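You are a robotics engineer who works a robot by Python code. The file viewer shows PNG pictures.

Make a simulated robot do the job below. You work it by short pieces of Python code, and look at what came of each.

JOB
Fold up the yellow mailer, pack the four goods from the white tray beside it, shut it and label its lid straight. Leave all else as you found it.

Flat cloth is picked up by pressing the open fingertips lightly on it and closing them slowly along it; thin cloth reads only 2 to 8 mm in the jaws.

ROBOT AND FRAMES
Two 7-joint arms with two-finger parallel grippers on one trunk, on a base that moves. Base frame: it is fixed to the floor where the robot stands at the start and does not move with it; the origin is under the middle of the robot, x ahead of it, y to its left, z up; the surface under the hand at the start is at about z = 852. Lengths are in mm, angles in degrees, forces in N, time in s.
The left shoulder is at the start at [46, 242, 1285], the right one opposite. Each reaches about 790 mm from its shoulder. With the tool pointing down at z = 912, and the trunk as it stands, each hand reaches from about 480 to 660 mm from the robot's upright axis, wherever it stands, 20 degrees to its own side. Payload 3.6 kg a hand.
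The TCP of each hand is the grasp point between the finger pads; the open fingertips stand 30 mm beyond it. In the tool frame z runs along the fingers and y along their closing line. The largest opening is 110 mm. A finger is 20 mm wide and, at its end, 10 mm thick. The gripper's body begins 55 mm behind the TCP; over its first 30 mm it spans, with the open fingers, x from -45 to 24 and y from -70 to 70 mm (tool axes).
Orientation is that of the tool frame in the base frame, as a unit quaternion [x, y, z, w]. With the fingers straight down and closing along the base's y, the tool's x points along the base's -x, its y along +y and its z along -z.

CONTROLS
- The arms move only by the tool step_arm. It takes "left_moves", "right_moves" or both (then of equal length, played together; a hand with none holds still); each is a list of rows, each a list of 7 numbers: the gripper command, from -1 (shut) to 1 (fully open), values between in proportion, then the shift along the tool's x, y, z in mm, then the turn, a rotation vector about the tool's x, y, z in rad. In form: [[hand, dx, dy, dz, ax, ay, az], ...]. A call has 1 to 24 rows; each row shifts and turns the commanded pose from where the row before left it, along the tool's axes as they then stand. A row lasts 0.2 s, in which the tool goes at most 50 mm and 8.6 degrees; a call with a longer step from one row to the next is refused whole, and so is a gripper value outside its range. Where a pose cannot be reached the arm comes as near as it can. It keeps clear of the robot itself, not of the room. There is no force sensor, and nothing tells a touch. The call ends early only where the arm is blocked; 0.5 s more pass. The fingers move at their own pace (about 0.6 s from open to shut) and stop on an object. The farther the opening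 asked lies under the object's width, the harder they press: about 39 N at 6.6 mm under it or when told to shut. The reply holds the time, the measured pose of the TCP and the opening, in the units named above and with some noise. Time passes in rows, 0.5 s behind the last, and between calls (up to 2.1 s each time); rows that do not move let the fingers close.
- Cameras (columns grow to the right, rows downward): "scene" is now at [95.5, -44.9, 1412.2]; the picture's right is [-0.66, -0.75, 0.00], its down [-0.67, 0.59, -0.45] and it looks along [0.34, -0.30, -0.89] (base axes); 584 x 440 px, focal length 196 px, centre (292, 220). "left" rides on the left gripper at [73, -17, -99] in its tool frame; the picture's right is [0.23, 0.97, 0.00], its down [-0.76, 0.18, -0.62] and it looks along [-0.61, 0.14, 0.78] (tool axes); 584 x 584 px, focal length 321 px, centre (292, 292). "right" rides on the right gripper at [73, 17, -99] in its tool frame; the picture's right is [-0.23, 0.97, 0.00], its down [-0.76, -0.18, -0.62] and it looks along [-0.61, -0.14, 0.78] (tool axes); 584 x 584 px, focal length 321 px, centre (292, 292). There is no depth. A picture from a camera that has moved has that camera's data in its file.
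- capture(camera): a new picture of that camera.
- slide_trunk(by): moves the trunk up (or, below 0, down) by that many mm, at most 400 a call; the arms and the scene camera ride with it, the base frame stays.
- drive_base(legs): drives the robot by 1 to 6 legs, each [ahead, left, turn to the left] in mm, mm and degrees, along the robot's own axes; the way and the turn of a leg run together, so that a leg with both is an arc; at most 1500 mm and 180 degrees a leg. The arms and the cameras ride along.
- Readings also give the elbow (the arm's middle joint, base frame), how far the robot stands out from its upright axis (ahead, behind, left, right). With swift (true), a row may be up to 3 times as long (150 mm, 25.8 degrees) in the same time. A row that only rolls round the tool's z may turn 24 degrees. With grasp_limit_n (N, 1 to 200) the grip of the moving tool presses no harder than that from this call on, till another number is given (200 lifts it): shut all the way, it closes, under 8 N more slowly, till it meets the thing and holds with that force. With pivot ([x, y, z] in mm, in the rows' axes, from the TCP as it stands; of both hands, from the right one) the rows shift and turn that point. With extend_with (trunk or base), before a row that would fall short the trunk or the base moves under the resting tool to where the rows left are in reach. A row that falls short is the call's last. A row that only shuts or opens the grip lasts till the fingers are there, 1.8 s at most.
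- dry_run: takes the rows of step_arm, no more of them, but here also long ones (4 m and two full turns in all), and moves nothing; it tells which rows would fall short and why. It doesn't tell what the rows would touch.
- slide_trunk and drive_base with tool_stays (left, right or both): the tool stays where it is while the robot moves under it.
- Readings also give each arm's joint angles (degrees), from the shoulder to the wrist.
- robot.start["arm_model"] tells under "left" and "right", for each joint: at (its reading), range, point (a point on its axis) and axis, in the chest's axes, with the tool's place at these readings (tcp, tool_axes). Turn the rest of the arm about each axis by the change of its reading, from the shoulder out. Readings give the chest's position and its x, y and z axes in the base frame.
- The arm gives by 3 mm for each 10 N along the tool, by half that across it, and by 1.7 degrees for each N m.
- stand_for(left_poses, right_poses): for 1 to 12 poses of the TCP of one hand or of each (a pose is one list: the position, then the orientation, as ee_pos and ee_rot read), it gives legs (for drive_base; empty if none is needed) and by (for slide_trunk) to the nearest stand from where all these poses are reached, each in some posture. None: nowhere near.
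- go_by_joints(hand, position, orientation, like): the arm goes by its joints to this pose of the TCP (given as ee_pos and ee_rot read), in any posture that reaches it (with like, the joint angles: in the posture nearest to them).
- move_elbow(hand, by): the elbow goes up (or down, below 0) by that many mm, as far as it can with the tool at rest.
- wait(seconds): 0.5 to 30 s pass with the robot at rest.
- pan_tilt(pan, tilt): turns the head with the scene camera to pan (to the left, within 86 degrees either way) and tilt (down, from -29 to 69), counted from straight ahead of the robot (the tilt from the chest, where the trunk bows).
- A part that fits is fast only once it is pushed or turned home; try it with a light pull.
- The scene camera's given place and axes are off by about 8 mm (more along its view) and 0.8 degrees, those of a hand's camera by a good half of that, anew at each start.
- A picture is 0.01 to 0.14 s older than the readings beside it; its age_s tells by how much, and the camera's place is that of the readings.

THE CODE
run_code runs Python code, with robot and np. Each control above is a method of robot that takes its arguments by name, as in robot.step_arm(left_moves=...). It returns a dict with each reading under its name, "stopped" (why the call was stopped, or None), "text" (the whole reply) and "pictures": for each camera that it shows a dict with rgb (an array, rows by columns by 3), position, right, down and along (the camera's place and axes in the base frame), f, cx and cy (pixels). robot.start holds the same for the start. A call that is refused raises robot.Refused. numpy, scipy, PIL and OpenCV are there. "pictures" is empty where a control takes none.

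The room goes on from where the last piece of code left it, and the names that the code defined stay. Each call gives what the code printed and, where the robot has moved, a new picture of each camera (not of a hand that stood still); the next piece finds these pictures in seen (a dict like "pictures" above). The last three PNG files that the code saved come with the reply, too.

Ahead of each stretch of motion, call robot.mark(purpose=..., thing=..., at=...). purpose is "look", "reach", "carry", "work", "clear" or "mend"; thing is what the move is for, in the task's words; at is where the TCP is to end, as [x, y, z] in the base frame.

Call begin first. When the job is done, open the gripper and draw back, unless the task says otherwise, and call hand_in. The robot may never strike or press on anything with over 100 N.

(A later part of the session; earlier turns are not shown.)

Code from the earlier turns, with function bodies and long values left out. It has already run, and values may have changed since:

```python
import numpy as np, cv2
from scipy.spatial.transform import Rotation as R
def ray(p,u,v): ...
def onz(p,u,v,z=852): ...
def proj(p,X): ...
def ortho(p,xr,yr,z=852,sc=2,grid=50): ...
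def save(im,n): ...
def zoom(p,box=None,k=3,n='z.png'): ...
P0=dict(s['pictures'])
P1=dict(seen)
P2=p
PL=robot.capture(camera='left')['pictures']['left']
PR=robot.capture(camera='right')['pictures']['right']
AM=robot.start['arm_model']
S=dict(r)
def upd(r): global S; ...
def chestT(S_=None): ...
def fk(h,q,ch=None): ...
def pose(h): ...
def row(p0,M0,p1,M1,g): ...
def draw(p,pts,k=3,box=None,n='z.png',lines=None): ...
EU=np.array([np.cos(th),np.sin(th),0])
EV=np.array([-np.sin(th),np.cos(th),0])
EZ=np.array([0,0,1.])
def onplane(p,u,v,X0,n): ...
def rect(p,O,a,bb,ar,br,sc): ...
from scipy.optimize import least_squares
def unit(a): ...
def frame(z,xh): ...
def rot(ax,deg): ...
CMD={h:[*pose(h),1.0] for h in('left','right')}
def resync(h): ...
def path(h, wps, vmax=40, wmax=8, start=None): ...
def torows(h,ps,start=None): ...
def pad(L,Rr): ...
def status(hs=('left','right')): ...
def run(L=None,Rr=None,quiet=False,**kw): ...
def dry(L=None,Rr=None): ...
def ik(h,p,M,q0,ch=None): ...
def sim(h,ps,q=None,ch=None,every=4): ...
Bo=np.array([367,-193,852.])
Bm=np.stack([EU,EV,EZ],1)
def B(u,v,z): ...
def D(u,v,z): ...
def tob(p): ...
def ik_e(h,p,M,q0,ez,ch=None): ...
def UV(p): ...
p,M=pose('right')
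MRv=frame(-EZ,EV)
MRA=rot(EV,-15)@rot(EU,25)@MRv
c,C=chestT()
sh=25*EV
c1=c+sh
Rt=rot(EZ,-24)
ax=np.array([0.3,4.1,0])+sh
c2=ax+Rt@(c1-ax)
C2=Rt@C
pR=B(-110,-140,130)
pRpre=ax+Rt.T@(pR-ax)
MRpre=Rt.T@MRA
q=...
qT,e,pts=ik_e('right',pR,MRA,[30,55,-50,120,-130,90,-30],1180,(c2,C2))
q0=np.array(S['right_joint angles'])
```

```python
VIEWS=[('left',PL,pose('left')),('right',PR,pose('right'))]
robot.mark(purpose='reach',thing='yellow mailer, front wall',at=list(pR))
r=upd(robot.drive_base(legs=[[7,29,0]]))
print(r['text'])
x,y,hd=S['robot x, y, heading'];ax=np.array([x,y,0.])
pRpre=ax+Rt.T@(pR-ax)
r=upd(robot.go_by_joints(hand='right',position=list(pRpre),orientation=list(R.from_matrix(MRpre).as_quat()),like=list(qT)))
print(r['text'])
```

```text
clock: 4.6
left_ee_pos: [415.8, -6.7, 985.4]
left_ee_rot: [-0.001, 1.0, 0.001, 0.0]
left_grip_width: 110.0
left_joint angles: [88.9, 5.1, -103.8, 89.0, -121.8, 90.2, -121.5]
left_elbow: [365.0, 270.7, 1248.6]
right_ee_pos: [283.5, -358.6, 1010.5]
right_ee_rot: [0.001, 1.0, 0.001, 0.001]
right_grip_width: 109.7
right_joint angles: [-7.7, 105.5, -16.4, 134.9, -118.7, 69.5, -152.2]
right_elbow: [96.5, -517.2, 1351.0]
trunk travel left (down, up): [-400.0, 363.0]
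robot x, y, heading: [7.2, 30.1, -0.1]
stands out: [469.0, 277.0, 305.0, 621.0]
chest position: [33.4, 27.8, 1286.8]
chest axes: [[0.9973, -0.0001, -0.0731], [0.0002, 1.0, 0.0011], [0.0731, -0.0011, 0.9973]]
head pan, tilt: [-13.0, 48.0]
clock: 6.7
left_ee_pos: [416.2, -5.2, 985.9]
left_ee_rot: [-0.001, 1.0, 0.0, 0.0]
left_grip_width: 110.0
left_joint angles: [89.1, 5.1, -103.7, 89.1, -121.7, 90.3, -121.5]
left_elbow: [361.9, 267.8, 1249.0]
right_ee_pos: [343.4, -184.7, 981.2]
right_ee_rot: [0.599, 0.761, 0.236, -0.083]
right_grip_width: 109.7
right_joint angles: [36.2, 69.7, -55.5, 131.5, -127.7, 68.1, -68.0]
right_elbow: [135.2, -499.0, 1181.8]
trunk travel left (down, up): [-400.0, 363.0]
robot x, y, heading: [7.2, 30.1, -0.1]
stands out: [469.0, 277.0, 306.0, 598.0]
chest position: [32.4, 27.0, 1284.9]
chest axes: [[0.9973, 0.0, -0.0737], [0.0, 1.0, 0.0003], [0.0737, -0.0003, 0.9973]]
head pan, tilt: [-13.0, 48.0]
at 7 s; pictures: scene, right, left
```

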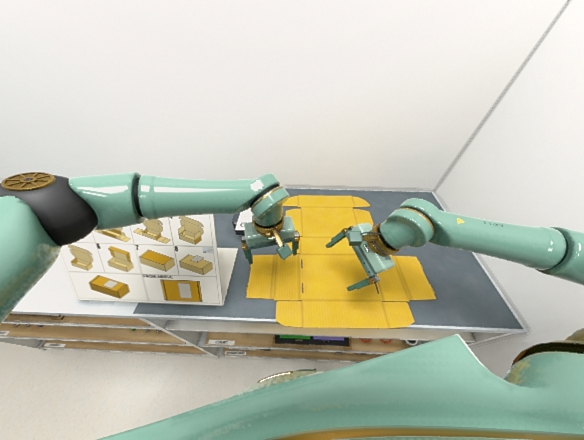

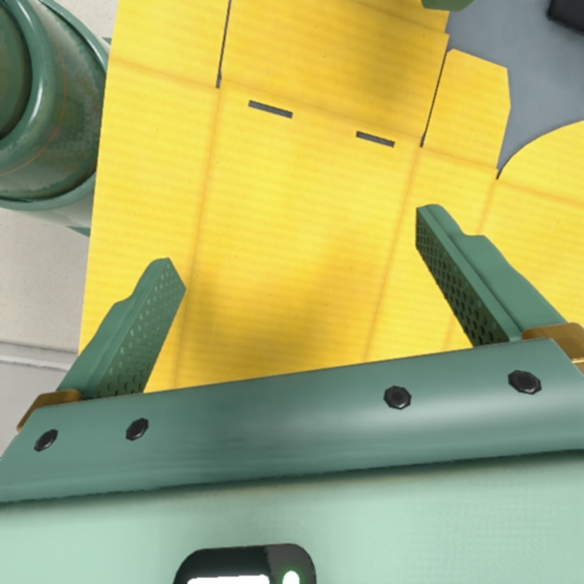

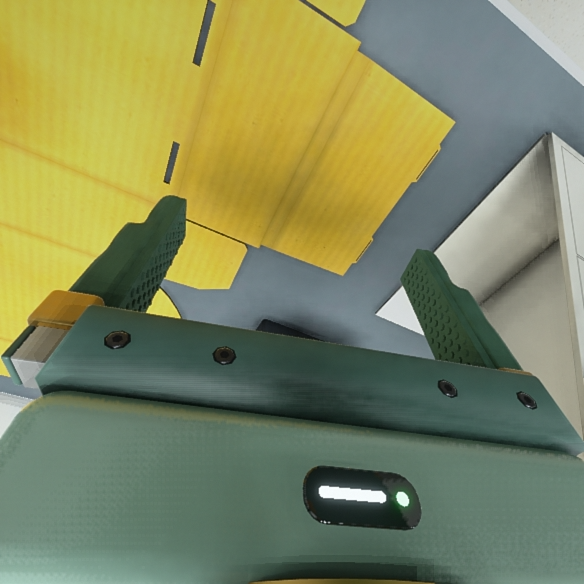

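```python
def grab(hs=('left','right')):
    out={}
    for h in hs:
        rr=robot.capture(camera=h);upd(rr)
        out[h]=rr['pictures'][h]
        if h!='scene': VIEWS.append((h,out[h],pose(h)))
    return out
g=grab();SC=[P0['scene'],P1['scene'],P2,seen['scene']]
r=upd(robot.drive_base(legs=[[0,0,-24]]))
print(r['text'])
g=grab(('left','right','scene'));SC.append(g['scene'])
zoom(g['scene'],None,3,'a.png')
```

```text
clock: 8.4
left_ee_pos: [368.0, -169.0, 985.1]
left_ee_rot: [0.208, 0.978, 0.0, 0.0]
left_grip_width: 110.0
left_joint angles: [89.1, 5.1, -103.8, 89.1, -121.7, 90.3, -121.5]
left_elbow: [431.1, 101.6, 1248.0]
right_ee_pos: [227.9, -304.6, 981.9]
right_ee_rot: [0.743, 0.621, 0.248, -0.032]
right_grip_width: 109.7
right_joint angles: [36.1, 69.7, -55.4, 131.4, -127.6, 68.0, -68.3]
right_elbow: [-86.7, -504.6, 1182.3]
trunk travel left (down, up): [-399.0, 364.0]
robot x, y, heading: [7.0, 27.6, -24.2]
stands out: [469.0, 305.0, 306.0, 598.0]
chest position: [30.7, 17.0, 1285.8]
chest axes: [[0.9111, -0.4055, -0.074], [0.4067, 0.9136, -0.0001], [0.0677, -0.03, 0.9973]]
head pan, tilt: [-13.0, 48.0]
at 8 s; pictures: scene, right, left, a.png
```

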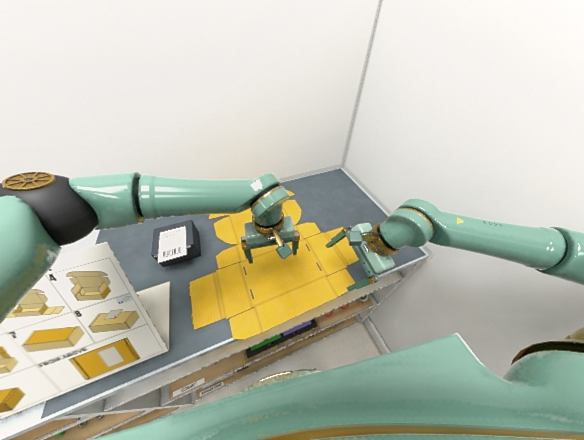

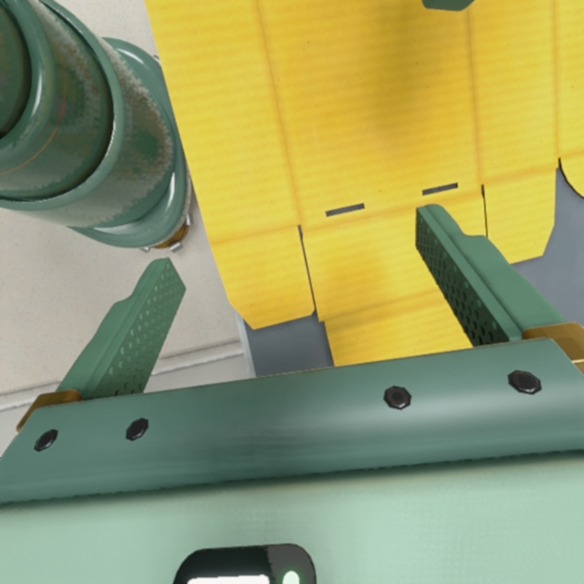

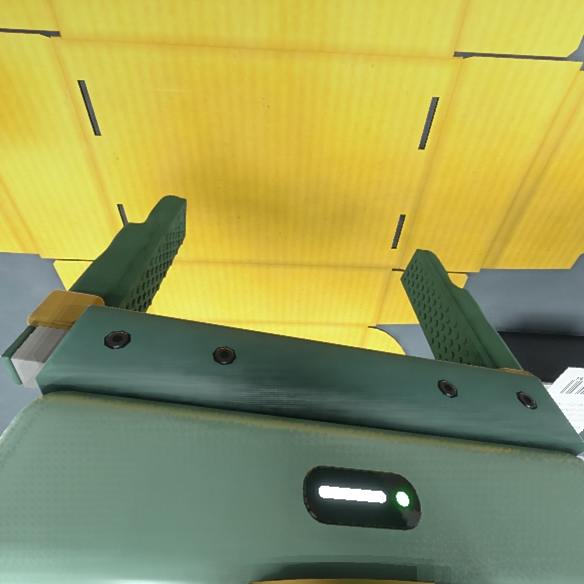

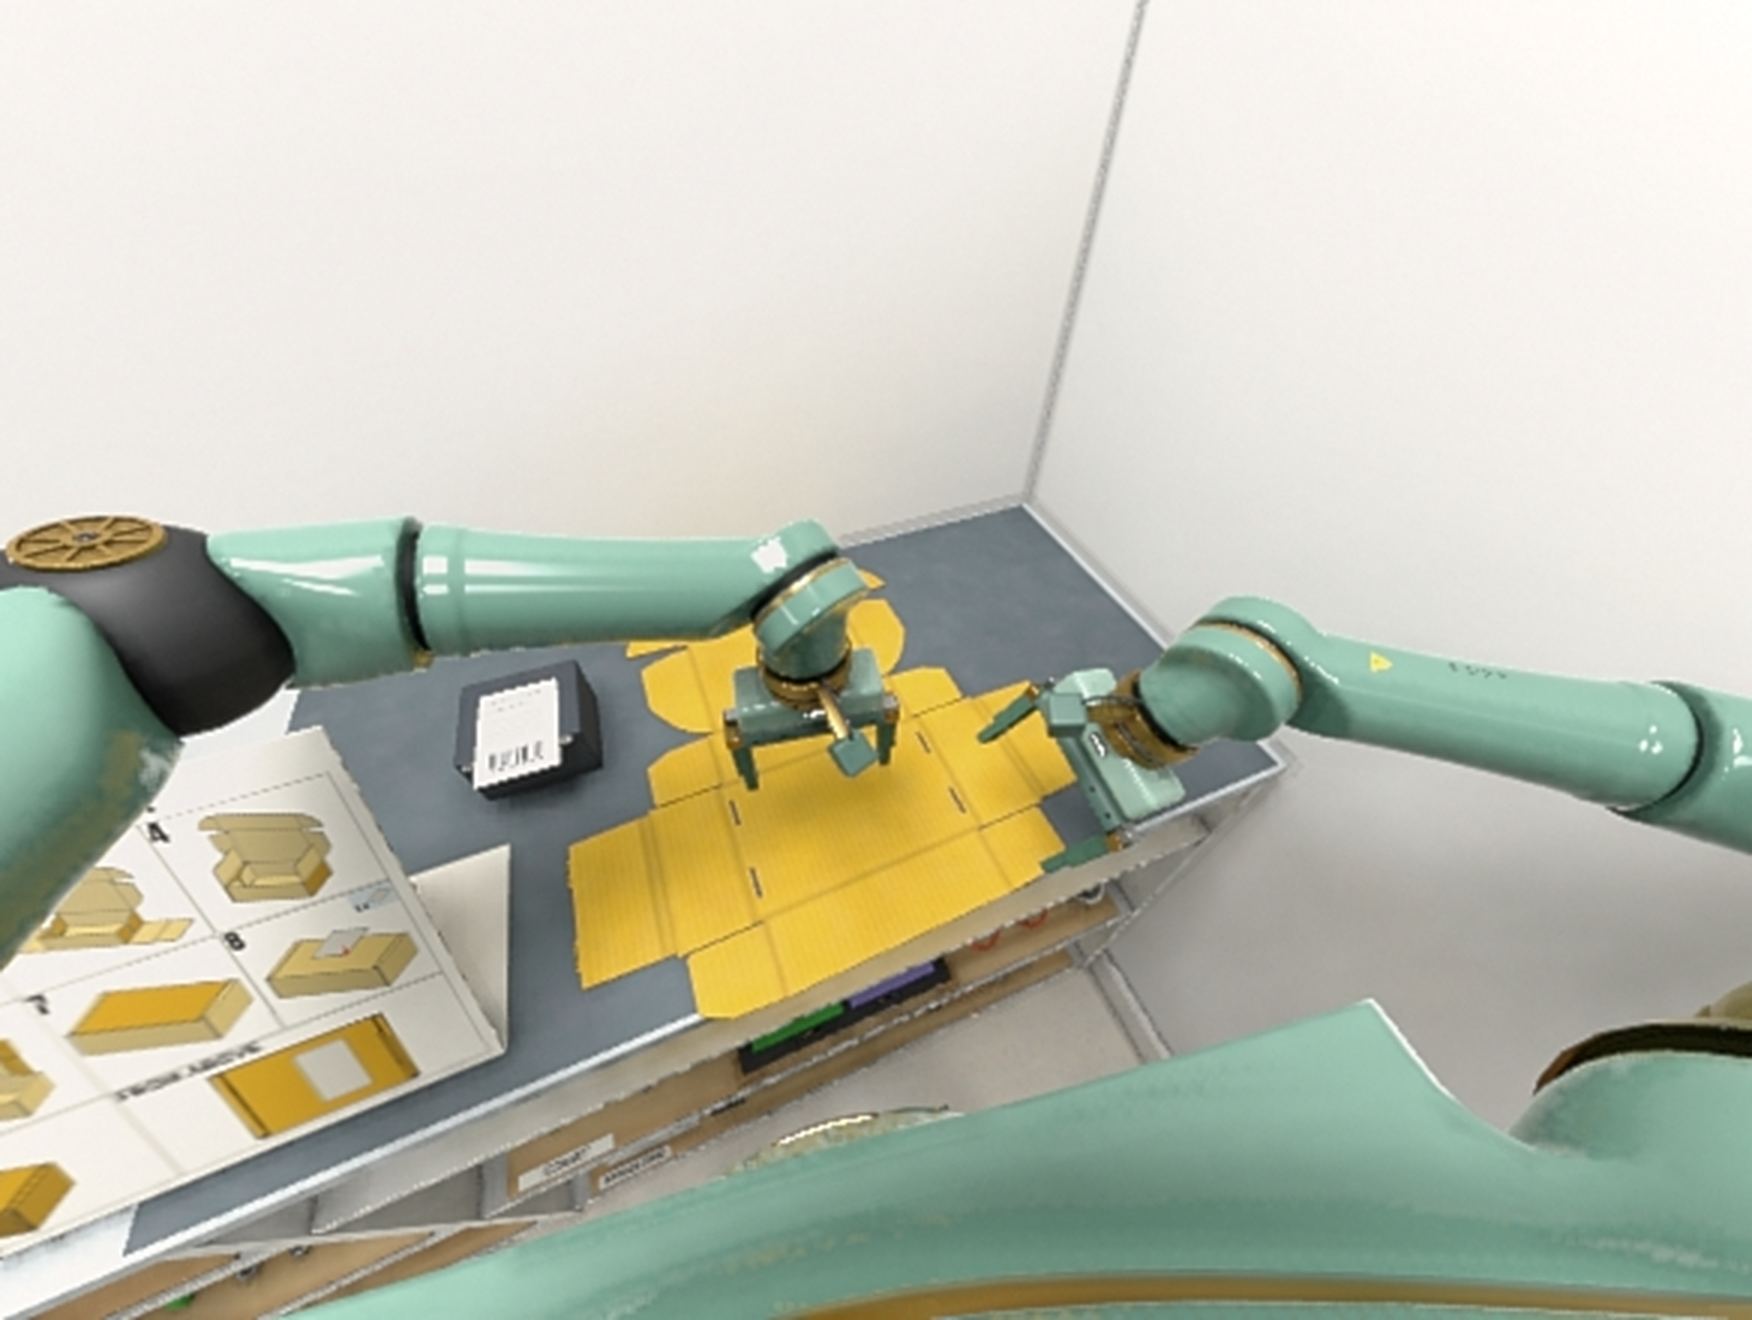

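```python
resync('left');resync('right')
def orthoB(p,ur,vr,z=3,sc=3,grid=50):
    us=np.arange(ur[1],ur[0],-1/sc);vs=np.arange(vr[1],vr[0],-1/sc)
    U,V=np.meshgrid(us,vs,indexing='ij')
    P=Bo+np.stack([U,V,np.full_like(U,z)],-1)@Bm.T
    uv=proj(p,P).astype(np.float32)
    uv[((P-np.array(p['position']))@np.array(p['along']))<=0]=-100
    im=cv2.remap(np.ascontiguousarray(p['rgb']),uv[...,0]-.5,uv[...,1]-.5,cv2.INTER_CUBIC)
    if grid:
        ov=im.copy()
        for x in range(int(np.ceil(ur[0]/grid))*grid,int(ur[1]),grid):
            r_=int(round((ur[1]-x)*sc));cv2.line(ov,(0,r_),(im.shape[1],r_),(255,0,0),1)
            for I in(im,ov):cv2.putText(I,str(x),(2,r_-2),0,0.45,(255,0,0),1)
        for y in range(int(np.ceil(vr[0]/grid))*grid,int(vr[1]),grid):
            c=int(round((vr[1]-y)*sc));cv2.line(ov,(c,0),(c,im.shape[0]),(255,0,0),1)
            for I in(im,ov):cv2.putText(I,str(y),(c+2,12),0,0.45,(255,0,0),1)
        im=cv2.addWeighted(im,0.7,ov,0.3,0)
    return im
for i,v in enumerate(VIEWS):print(i,v[0],v[2][0])
save(orthoB(VIEWS[4][1],(-130,250),(-300,300),sc=3),'a.png')
save(orthoB(VIEWS[5][1],(-200,250),(-300,100),sc=3),'b.png')
save(orthoB(VIEWS[3][1],(-200,280),(-150,250),sc=3),'c.png')
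```

```text
0 left [411.1 -33.6 984.8]
1 right [ 277.1 -385.7 1010.7]
2 left [416.2  -5.2 985.9]
3 right [ 343.4 -184.7  981.2]
4 left [ 368.  -169.   985.1]
5 right [ 227.9 -304.6  981.9]
at 8 s; pictures: a.png, b.png, c.png
```

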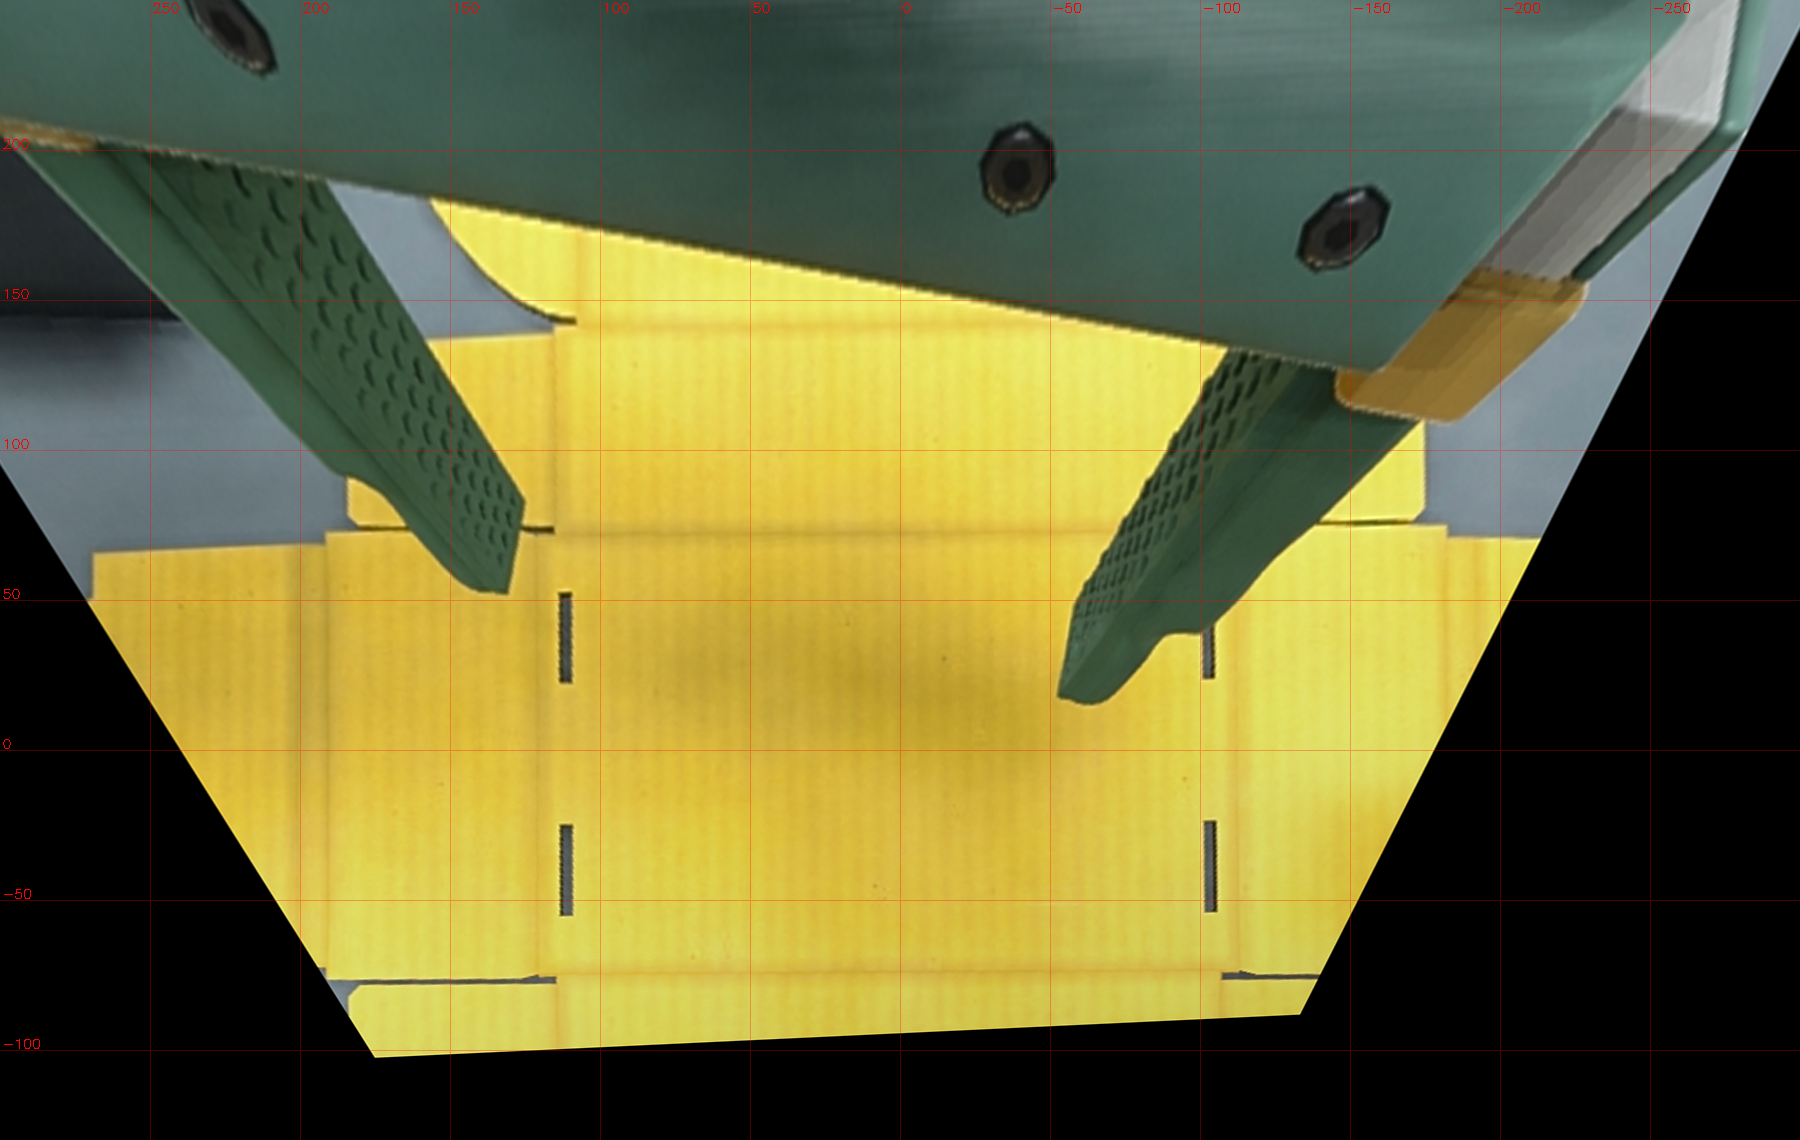

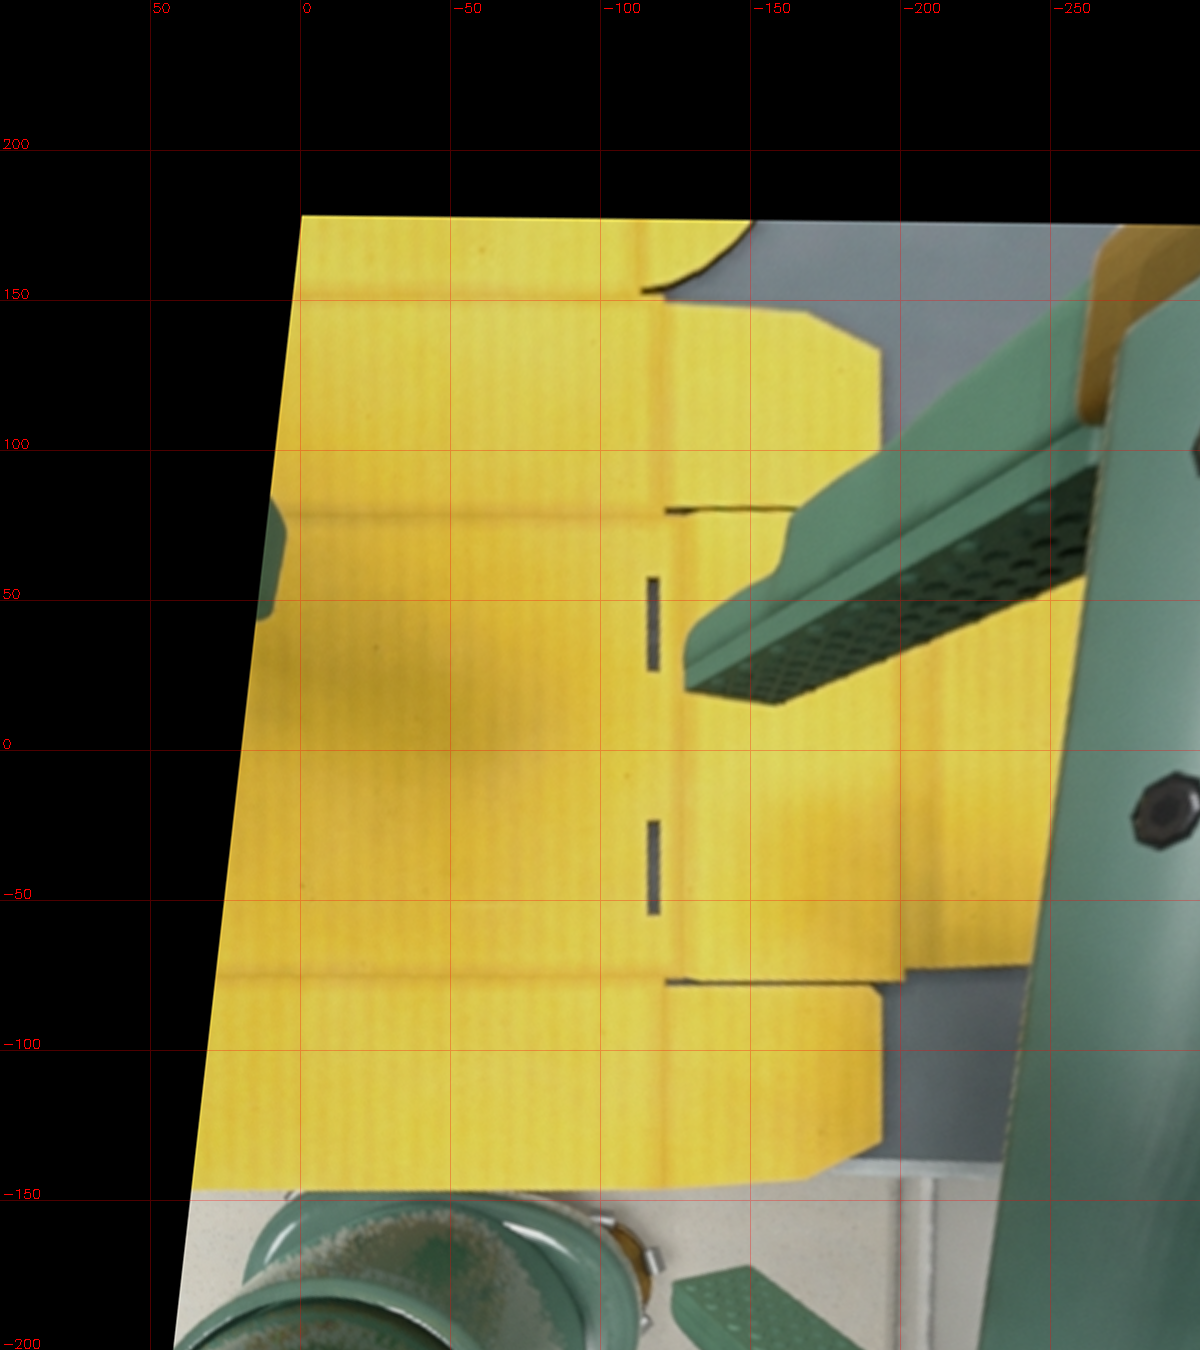

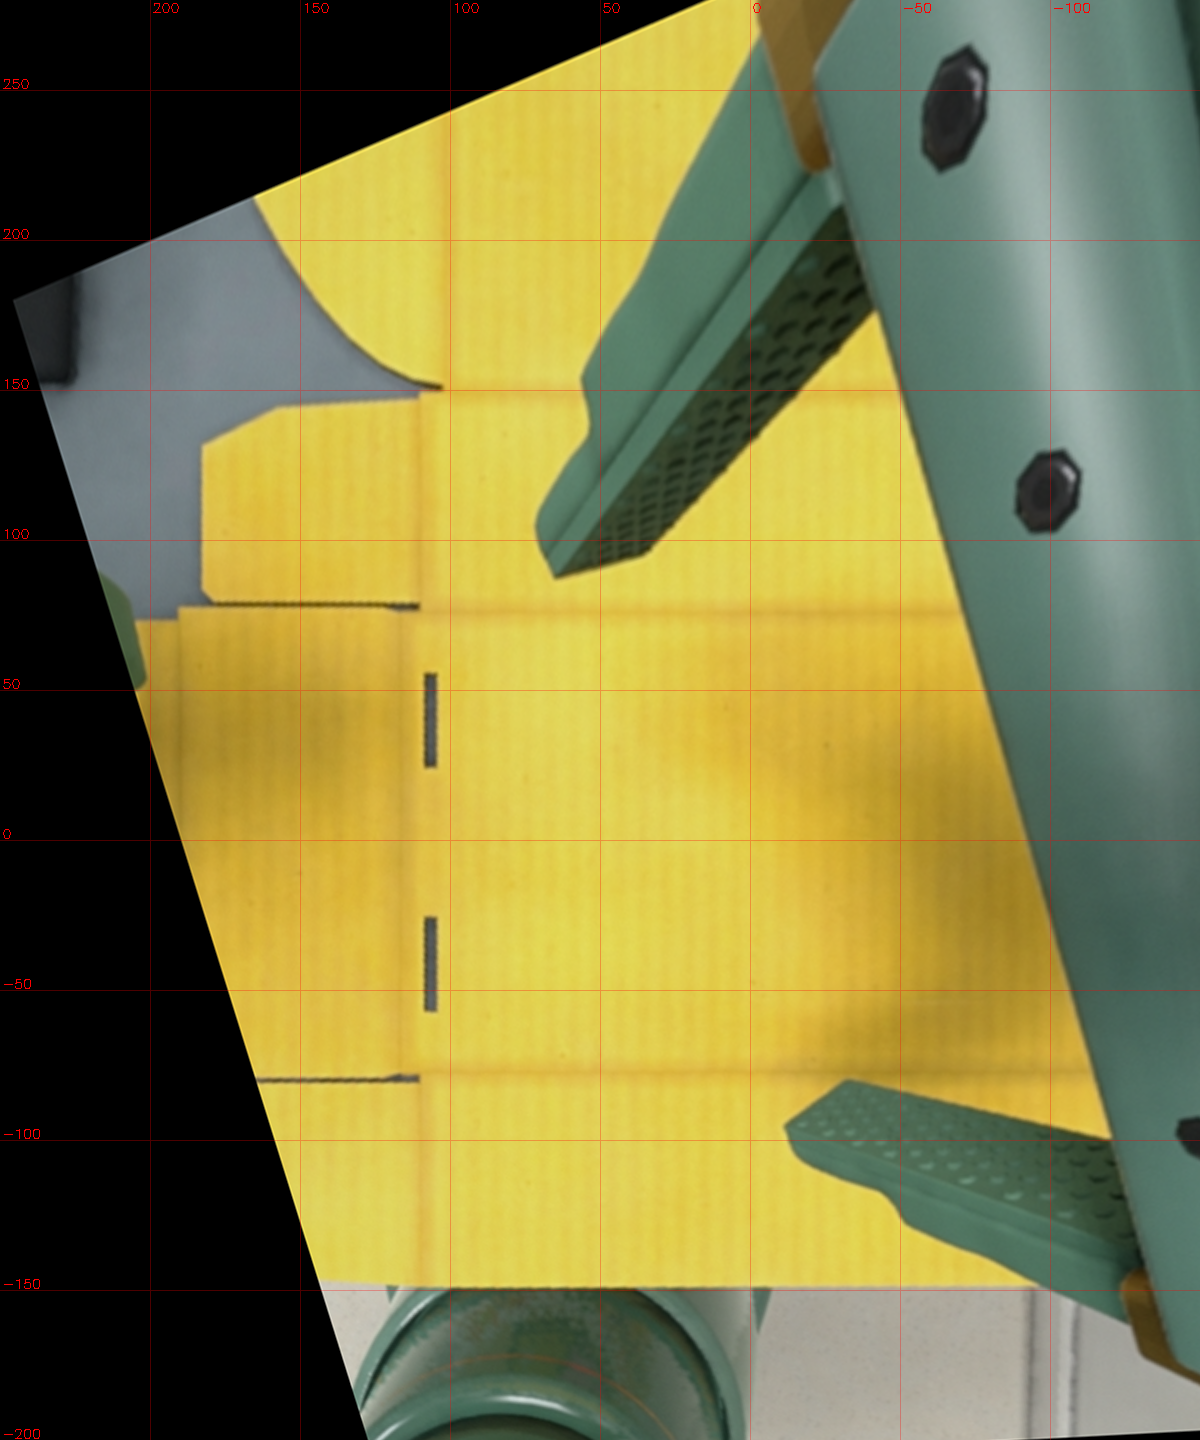

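```python
obs=[]
def addB(i,name,su,sv,col,rw,u1,v1): obs.append((i,name,su,sv,proj(VIEWS[i][1],B(u1-rw/3,v1-col/3,3))))
def addW(i,name,su,sv,col,rw,x1,y1): obs.append((i,name,su,sv,proj(VIEWS[i][1],np.array([x1-rw/3,y1-col/3,855]))+.5))
for a in[('slot',1,1,565.5,638),('slot',-1,1,566.5,870),('slot',-1,-1,1210.5,866.5),('ow',1,1,326,532),('iw',1,1,93,553),('ow',1,-1,1447,524),('ow',-1,1,326,979)]: addB(4,*a,250,300)
for a in[('slot',1,1,1021.5,812),('slot',-1,1,968,1038.5),('ow',1,1,812,653),('ow',-1,1,709,1088),('iw',1,1,582,620),('iw',-1,1,488,1015),('e1',1,1,870,509),('e2',1,1,948,488)]: addW(0,*a,700,250)
for a in[('slot',1,-1,496.5,651.5),('slot',-1,-1,439,887.5),('ow',1,-1,767,600),('ow',-1,-1,660,1056),('iw',1,-1,997,678),('iw',-1,-1,898,1091),('e1',1,-1,782,438),('e2',1,-1,718,384),('e1',-1,-1,597,1206)]: addW(1,*a,600,-150)
for a in[('slot',1,-1,653.5,624),('slot',-1,-1,654,867.5),('ow',-1,-1,906,981),('e1',1,-1,880,351),('e2',1,-1,806,312),('e1',-1,-1,882,1142),('e2',-1,-1,806,1179)]: addB(5,*a,250,100)
for a in[('slot',1,1,430.5,720.5),('slot',-1,1,430.5,964),('ow',1,1,178,606),('e1',1,1,202,446),('e2',1,1,277,408)]: addB(3,*a,280,250)
z35=lambda a,b:np.array([60+a/3.5,160+b/3.5])
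tips={'left':[(1,-1,z35(443,140)),(-1,-1,z35(438,270)),(1,1,z35(1247,311)),(-1,1,z35(1192,415))],'right':[(1,-1,z35(382,342)),(-1,-1,z35(441,453)),(1,1,z35(1248,168)),(-1,1,z35(1245,302))]}
screws={'left':np.array([(294,848),(561,889),(1119,971),(1317,1000)])/2.5,'right':np.array([(45.8,440.3),(137.3,429.3),(397.4,397.4),(523.8,382.3)])}
def corr(p,c):
    A=np.stack([p['right'],p['down'],p['along']],1);U_,_,Vt=np.linalg.svd(A);A=U_@Vt
    A2=A@R.from_rotvec(np.radians(c[3:6])).as_matrix()
    q=dict(p);q['position']=np.array(p['position'])+A@c[:3];q['right'],q['down'],q['along']=A2.T;return q
names=['slot','ow','iw','e1','e2'];d0=np.array([(40,110),(77,195),(68,275),(130,186),(142,162)],float)
def res(x,show=False):
    cam={'left':x[0:6],'right':x[6:12]};o=np.array([x[12],x[13],x[15]]);Rb=rot(EZ,x[14]);d=x[16:26].reshape(5,2);out=[]
    for i,n,su,sv,uv in obs:
        k=names.index(n);X=o+Rb@np.array([su*d[k,0],sv*d[k,1],0])
        e=proj(corr(VIEWS[i][1],cam[VIEWS[i][0]]),X)-uv;out+=list(e/0.7)
        if show:print(i,n,su,sv,e.round(1))
    for h,i in(('left',0),('right',1)):
        pc=corr(VIEWS[i][1],cam[h]);p,M=VIEWS[i][2]
        for sx,sy,uv in tips[h]:
            e=proj(pc,p+M@np.array([sx*x[26],sy*x[31],x[32]]))-uv;out+=list(e/0.7)
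            if show:print(h,'tip',e.round(1))
        for y,uv in zip([-x[27],-x[28],x[28],x[27]],screws[h]):
            e=proj(pc,p+M@np.array([x[29],y,x[30]]))-uv;out+=list(e/0.7)
            if show:print(h,'screw',e.round(1))
        out+=list(cam[h][:3]/4)+list(cam[h][3:]/.5)
    out+=[(x[15]-854)/3,(x[29]-24)/5,(x[31]-55)/.3,(x[32]-30)/1]
    return np.array(out)
x0=np.r_[np.zeros(12),367,-193,-13.5,854,d0.ravel(),9,45,25,24,-50,55,30]
sol=least_squares(res,x0);x=sol.x;res(x,True);np.set_printoptions(suppress=True,linewidth=150)
print(x.round(2));print(np.sqrt(np.diag(np.linalg.inv(sol.jac.T@sol.jac))).round(2))
```

```text
4 slot 1 1 [-1.1  0.9]
4 slot -1 1 [-1.3  0.2]
4 slot -1 -1 [-2.5  0.8]
4 ow 1 1 [0.1 0.8]
4 iw 1 1 [-0.1  0.3]
4 ow 1 -1 [-2.1  0.2]
4 ow -1 1 [-0.5  0. ]
0 slot 1 1 [0.7 0.2]
0 slot -1 1 [ 0.6 -0.6]
0 ow 1 1 [1.  0.1]
0 ow -1 1 [ 1.4 -0.8]
0 iw 1 1 [ 0.9 -0.4]
0 iw -1 1 [ 1.1 -0.6]
0 e1 1 1 [1.1 0.5]
0 e2 1 1 [1.1 0.3]
1 slot 1 -1 [-0.  -0.3]
1 slot -1 -1 [-0.3 -0.3]
1 ow 1 -1 [ 0.  -0.5]
1 ow -1 -1 [1.  0.3]
1 iw 1 -1 [ 0.5 -0.3]
1 iw -1 -1 [0.6 0.8]
1 e1 1 -1 [ 0.1 -0.4]
1 e2 1 -1 [ 0.  -0.2]
1 e1 -1 -1 [-0.5 -0.7]
5 slot 1 -1 [-0.9 -0.5]
5 slot -1 -1 [-0.4 -0.5]
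5 ow -1 -1 [ 0.7 -1.2]
5 e1 1 -1 [-1.2 -0.7]
5 e2 1 -1 [-1.3 -0.9]
5 e1 -1 -1 [ 0.6 -0.5]
5 e2 -1 -1 [-0.2  0.4]
3 slot 1 1 [1.8 0.6]
3 slot -1 1 [2.3 1. ]
3 ow 1 1 [-0.1  0.9]
3 e1 1 1 [0.4 0.6]
3 e2 1 1 [0.7 0.5]
left tip [0.2 0.1]
left tip [ 0.8 -0.4]
left tip [1.2 0. ]
left tip [0.4 0.3]
left screw [0.5 0.2]
left screw [-0.5 -0.5]
left screw [-1.  -0.2]
left screw [-0.3  0.1]
right tip [-0.1  0.3]
right tip [ 0.2 -0.2]
right tip [-0.5 -0.1]
right tip [-0.3  0.1]
right screw [-0.3  0.8]
right screw [-0.5  0.5]
right screw [-0.2 -0.1]
right screw [ 0.3 -0.8]
[  -4.24    1.55   -6.69   -0.24   -0.16   -0.07   -1.16   -3.17    1.41   -0.12    0.29   -0.14  367.52 -196.3   -13.11  852.71   40.54  111.91
   77.74  195.57   70.37  275.62  131.68  187.8   144.71  162.88    9.34   44.54   24.43   23.68  -63.69   55.19   29.77]
[0.26 0.63 0.89 0.12 0.08 0.06 0.22 0.63 0.86 0.11 0.07 0.06 0.34 0.18 0.05 1.04 0.17 0.17 0.21 0.28 0.27 0.43 0.32 0.29 0.4  0.31 0.14 0.4  0.23
 0.51 0.92 0.24 0.68]
at 8 s; pictures: none, as the robot has not moved
```

```python
def res2(x,show=False):
    cam={'left':x[0:6],'right':x[6:12]};o=np.array([x[12],x[13],x[15]]);Rb=rot(EZ,x[14]);d=x[16:26].reshape(5,2);out=[]
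    off={0:x[33:36],1:x[36:39],2:np.zeros(3)}
    for i,n,su,sv,uv in obs:
        k=names.index(n);of=off[i//2];X=o+np.array([of[0],of[1],0])+rot(EZ,of[2])@Rb@np.array([su*d[k,0],sv*d[k,1],0])
        e=proj(corr(VIEWS[i][1],cam[VIEWS[i][0]]),X)-uv;out+=list(e/0.5)
        if show:print(i,n,su,sv,e.round(1))
    for h,i in(('left',0),('right',1)):
        pc=corr(VIEWS[i][1],cam[h]);p,M=VIEWS[i][2]
        for sx,sy,uv in tips[h]:
            e=proj(pc,p+M@np.array([sx*x[26],sy*x[31],x[32]]))-uv;out+=list(e/0.5)
            if show:print(h,'tip',e.round(1))
        for y,uv in zip([-x[27],-x[28],x[28],x[27]],screws[h]):
            e=proj(pc,p+M@np.array([x[29],y,x[30]]))-uv;out+=list(e/0.5)
            if show:print(h,'screw',e.round(1))
        out+=list(cam[h][:3]/4)+list(cam[h][3:]/.5)
    out+=[(x[15]-854)/3,(x[29]-24)/5,(x[31]-55)/.3,(x[32]-30)/1]+list(x[33:39]/[3,3,.3,3,3,.3])
    return np.array(out)
sol=least_squares(res2,np.r_[x[:33],np.zeros(6)]);x=sol.x;res2(x,True)
print(x.round(2));print(np.sqrt(np.diag(np.linalg.inv(sol.jac.T@sol.jac))).round(2))
for i,(h,p,(pp,M)) in enumerate(VIEWS): print(h,(M.T@(p['position']-pp)).round(2),(M.T@p['along']).round(4),(M.T@p['right']).round(4))
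```

```text
4 slot 1 1 [-0.4  0.5]
4 slot -1 1 [-0.4 -0.1]
4 slot -1 -1 [-0.2  0.2]
4 ow 1 1 [0.3 0.4]
4 iw 1 1 [-0.1 -0. ]
4 ow 1 -1 [-0.9  0.1]
4 ow -1 1 [ 0.1 -0.4]
0 slot 1 1 [-0.1  0.2]
0 slot -1 1 [-0.  -0.1]
0 ow 1 1 [-0.1  0.3]
0 ow -1 1 [ 0.5 -0.1]
0 iw 1 1 [-0.1  0.1]
0 iw -1 1 [0.2 0. ]
0 e1 1 1 [-0.   0.5]
0 e2 1 1 [0.  0.2]
1 slot 1 -1 [-0.   0.2]
1 slot -1 -1 [-0.4  0. ]
1 ow 1 -1 [-0.2 -0.1]
1 ow -1 -1 [0.7 0.1]
1 iw 1 -1 [-0.  -0.1]
1 iw -1 -1 [-0.   0.3]
1 e1 1 -1 [ 0. -0.]
1 e2 1 -1 [-0.   0.2]
1 e1 -1 -1 [-0.6 -0.4]
5 slot 1 -1 [-0.5 -0.1]
5 slot -1 -1 [-0.3 -0.1]
5 ow -1 -1 [ 0.4 -0.8]
5 e1 1 -1 [-0.2 -0.1]
5 e2 1 -1 [-0.4 -0.3]
5 e1 -1 -1 [ 0.5 -0.6]
5 e2 -1 -1 [-0.   0.2]
3 slot 1 1 [ 0.3 -0.3]
3 slot -1 1 [ 0.8 -0.1]
3 ow 1 1 [-0.8  0.2]
3 e1 1 1 [-0.3  0.1]
3 e2 1 1 [-0. -0.]
left tip [ 0.2 -0.2]
left tip [ 0.6 -0.6]
left tip [ 1.2 -0.2]
left tip [0.4 0. ]
left screw [0.3 0.5]
left screw [-0.3 -0.2]
left screw [-0.6 -0.2]
left screw [-0.2 -0.1]
right tip [0.7 0.4]
right tip [ 0.8 -0.2]
right tip [0.2 0.4]
right tip [0.5 0.6]
right screw [ 0.1 -0.3]
right screw [-0.8 -0.2]
right screw [-0.5  0.3]
right screw [0.5 0.1]
[  -4.88    0.54   -4.89   -0.22    0.06   -0.03   -0.53   -4.06    3.14    0.04   -0.03   -0.3   368.34 -195.    -13.09  848.84   40.78  112.16
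   78.41  196.4    71.16  277.32  132.5   188.41  145.46  163.39    9.31   45.04   24.72   22.8   -61.28   55.09   31.57   -0.14   -1.85   -0.09
   -2.37    1.05   -0.1 ]
[0.24 0.57 0.9  0.1  0.08 0.05 0.18 0.56 0.87 0.1  0.06 0.05 0.39 0.27 0.06 1.07 0.13 0.15 0.17 0.23 0.21 0.36 0.26 0.24 0.32 0.26 0.1  0.34 0.2
 0.39 0.87 0.24 0.64 0.22 0.27 0.06 0.42 0.39 0.13]
left [ 73.43 -17.35 -99.4 ] [-0.6077  0.1385  0.782 ] [0.2238 0.9746 0.0011]
right [ 72.74  18.35 -98.31] [-0.6052 -0.1425  0.7831] [-0.2257  0.9742  0.0028]
left [ 71.74 -17.66 -99.2 ] [-0.6063  0.1403  0.7828] [0.2259 0.9742 0.0004]
right [ 74.    17.35 -99.71] [-0.6073 -0.142   0.7817] [-0.2263  0.9741  0.0011]
left [ 73.91 -16.18 -98.7 ] [-0.6067  0.1434  0.7818] [ 0.2279  0.9736 -0.0017]
right [ 73.42  18.08 -98.09] [-0.6051 -0.141   0.7836] [-0.2268  0.9739  0.0002]
at 8 s; pictures: none, as the robot has not moved
```

```python
CAL={'left':x[0:6].copy(),'right':x[6:12].copy(),'scene':np.zeros(6)}
th=np.radians(x[14]);EU=np.array([np.cos(th),np.sin(th),0]);EV=np.array([-np.sin(th),np.cos(th),0])
Bo=np.array([x[12],x[13],x[15]-1.5]);Bm=np.stack([EU,EV,EZ],1)
dd=dict(zip(names,x[16:26].reshape(5,2)))
# scene: pixel picks (3x pictures)
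so=[(4,'slot',1,1,736,812),(4,'slot',-1,1,755,882),(4,'slot',1,-1,923,742),(4,'slot',-1,-1,957,800),(4,'iw',1,1,569,846),(4,'iw',-1,1,583,989),(4,'e1',1,-1,945,669),(4,'e1',1,1,647,768),(4,'e1',-1,1,700,1014),
(2,'slot',1,1,878,791),(2,'slot',-1,1,878,864),(2,'slot',1,-1,1083,793),(2,'slot',-1,-1,1101,865),(2,'iw',-1,1,709,893),(2,'iw',-1,-1,1278,899),(2,'iw',1,1,726,766),(2,'e1',1,-1,1130,723),(2,'e1',-1,-1,1211,965),(2,'e1',-1,1,796,960),
(0,'slot',1,1,703,645),(0,'slot',-1,1,731,707),(0,'slot',1,-1,887,565),(0,'slot',-1,-1,921,620),(0,'iw',-1,1,582,809),(0,'e1',1,-1,907,489)]
def rs(c): return np.r_[np.concatenate([(proj(corr(SC[i],c),B(su*dd[n][0],sv*dd[n][1],1.5))-np.array([a,b])/3)/.5 for i,n,su,sv,a,b in so]),c[:3]/8,c[3:]/.8]
sol=least_squares(rs,np.zeros(6));CAL['scene']=sol.x;print(sol.x,(sol.fun*.5).round(1))
def cam(h):
    rr=robot.capture(camera=h);upd(rr);return corr(rr['pictures'][h],CAL[h])
save(orthoB(corr(SC[2],CAL['scene']),(-200,450),(-350,400),z=1.5,sc=2),'a.png')
save(orthoB(corr(SC[4],CAL['scene']),(-200,450),(-350,400),z=1.5,sc=2),'b.png')
pc=corr(VIEWS[5][1],CAL['right'])
save(orthoB(pc,(-180,180),(-260,0),z=1.5,sc=4,grid=10),'c.png')
w=onz(pc,100,369,0);print('wall base V',w@EV)
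```

```text
[ 1.60477958  7.22984301 -1.94251451 -0.55800249 -0.05439928 -0.45371758] [-0.3  0.1  0.4  0.2  0.1  0.1 -0.   0.2  0.1  0.1 -0.1  0.1 -0.2 -0.3  0.3  0.1 -0.3  0.9  0.2 -0.3  0.  -0.5 -0.1 -0.3 -0.1 -0.  -0.1 -0.6  0.1
 -0.6  2.4 -0.4 -0.3  0.4 -0.4  0.1 -0.9  0.2  0.2  0.   0.2  0.2  0.1  0.2  0.3 -0.1 -0.8  0.2 -0.2 -0.2  0.1  0.5 -0.1 -0.3 -0.  -0.3]
wall base V -562.2453670396292
at 8 s; pictures: a.png, b.png, c.png
```

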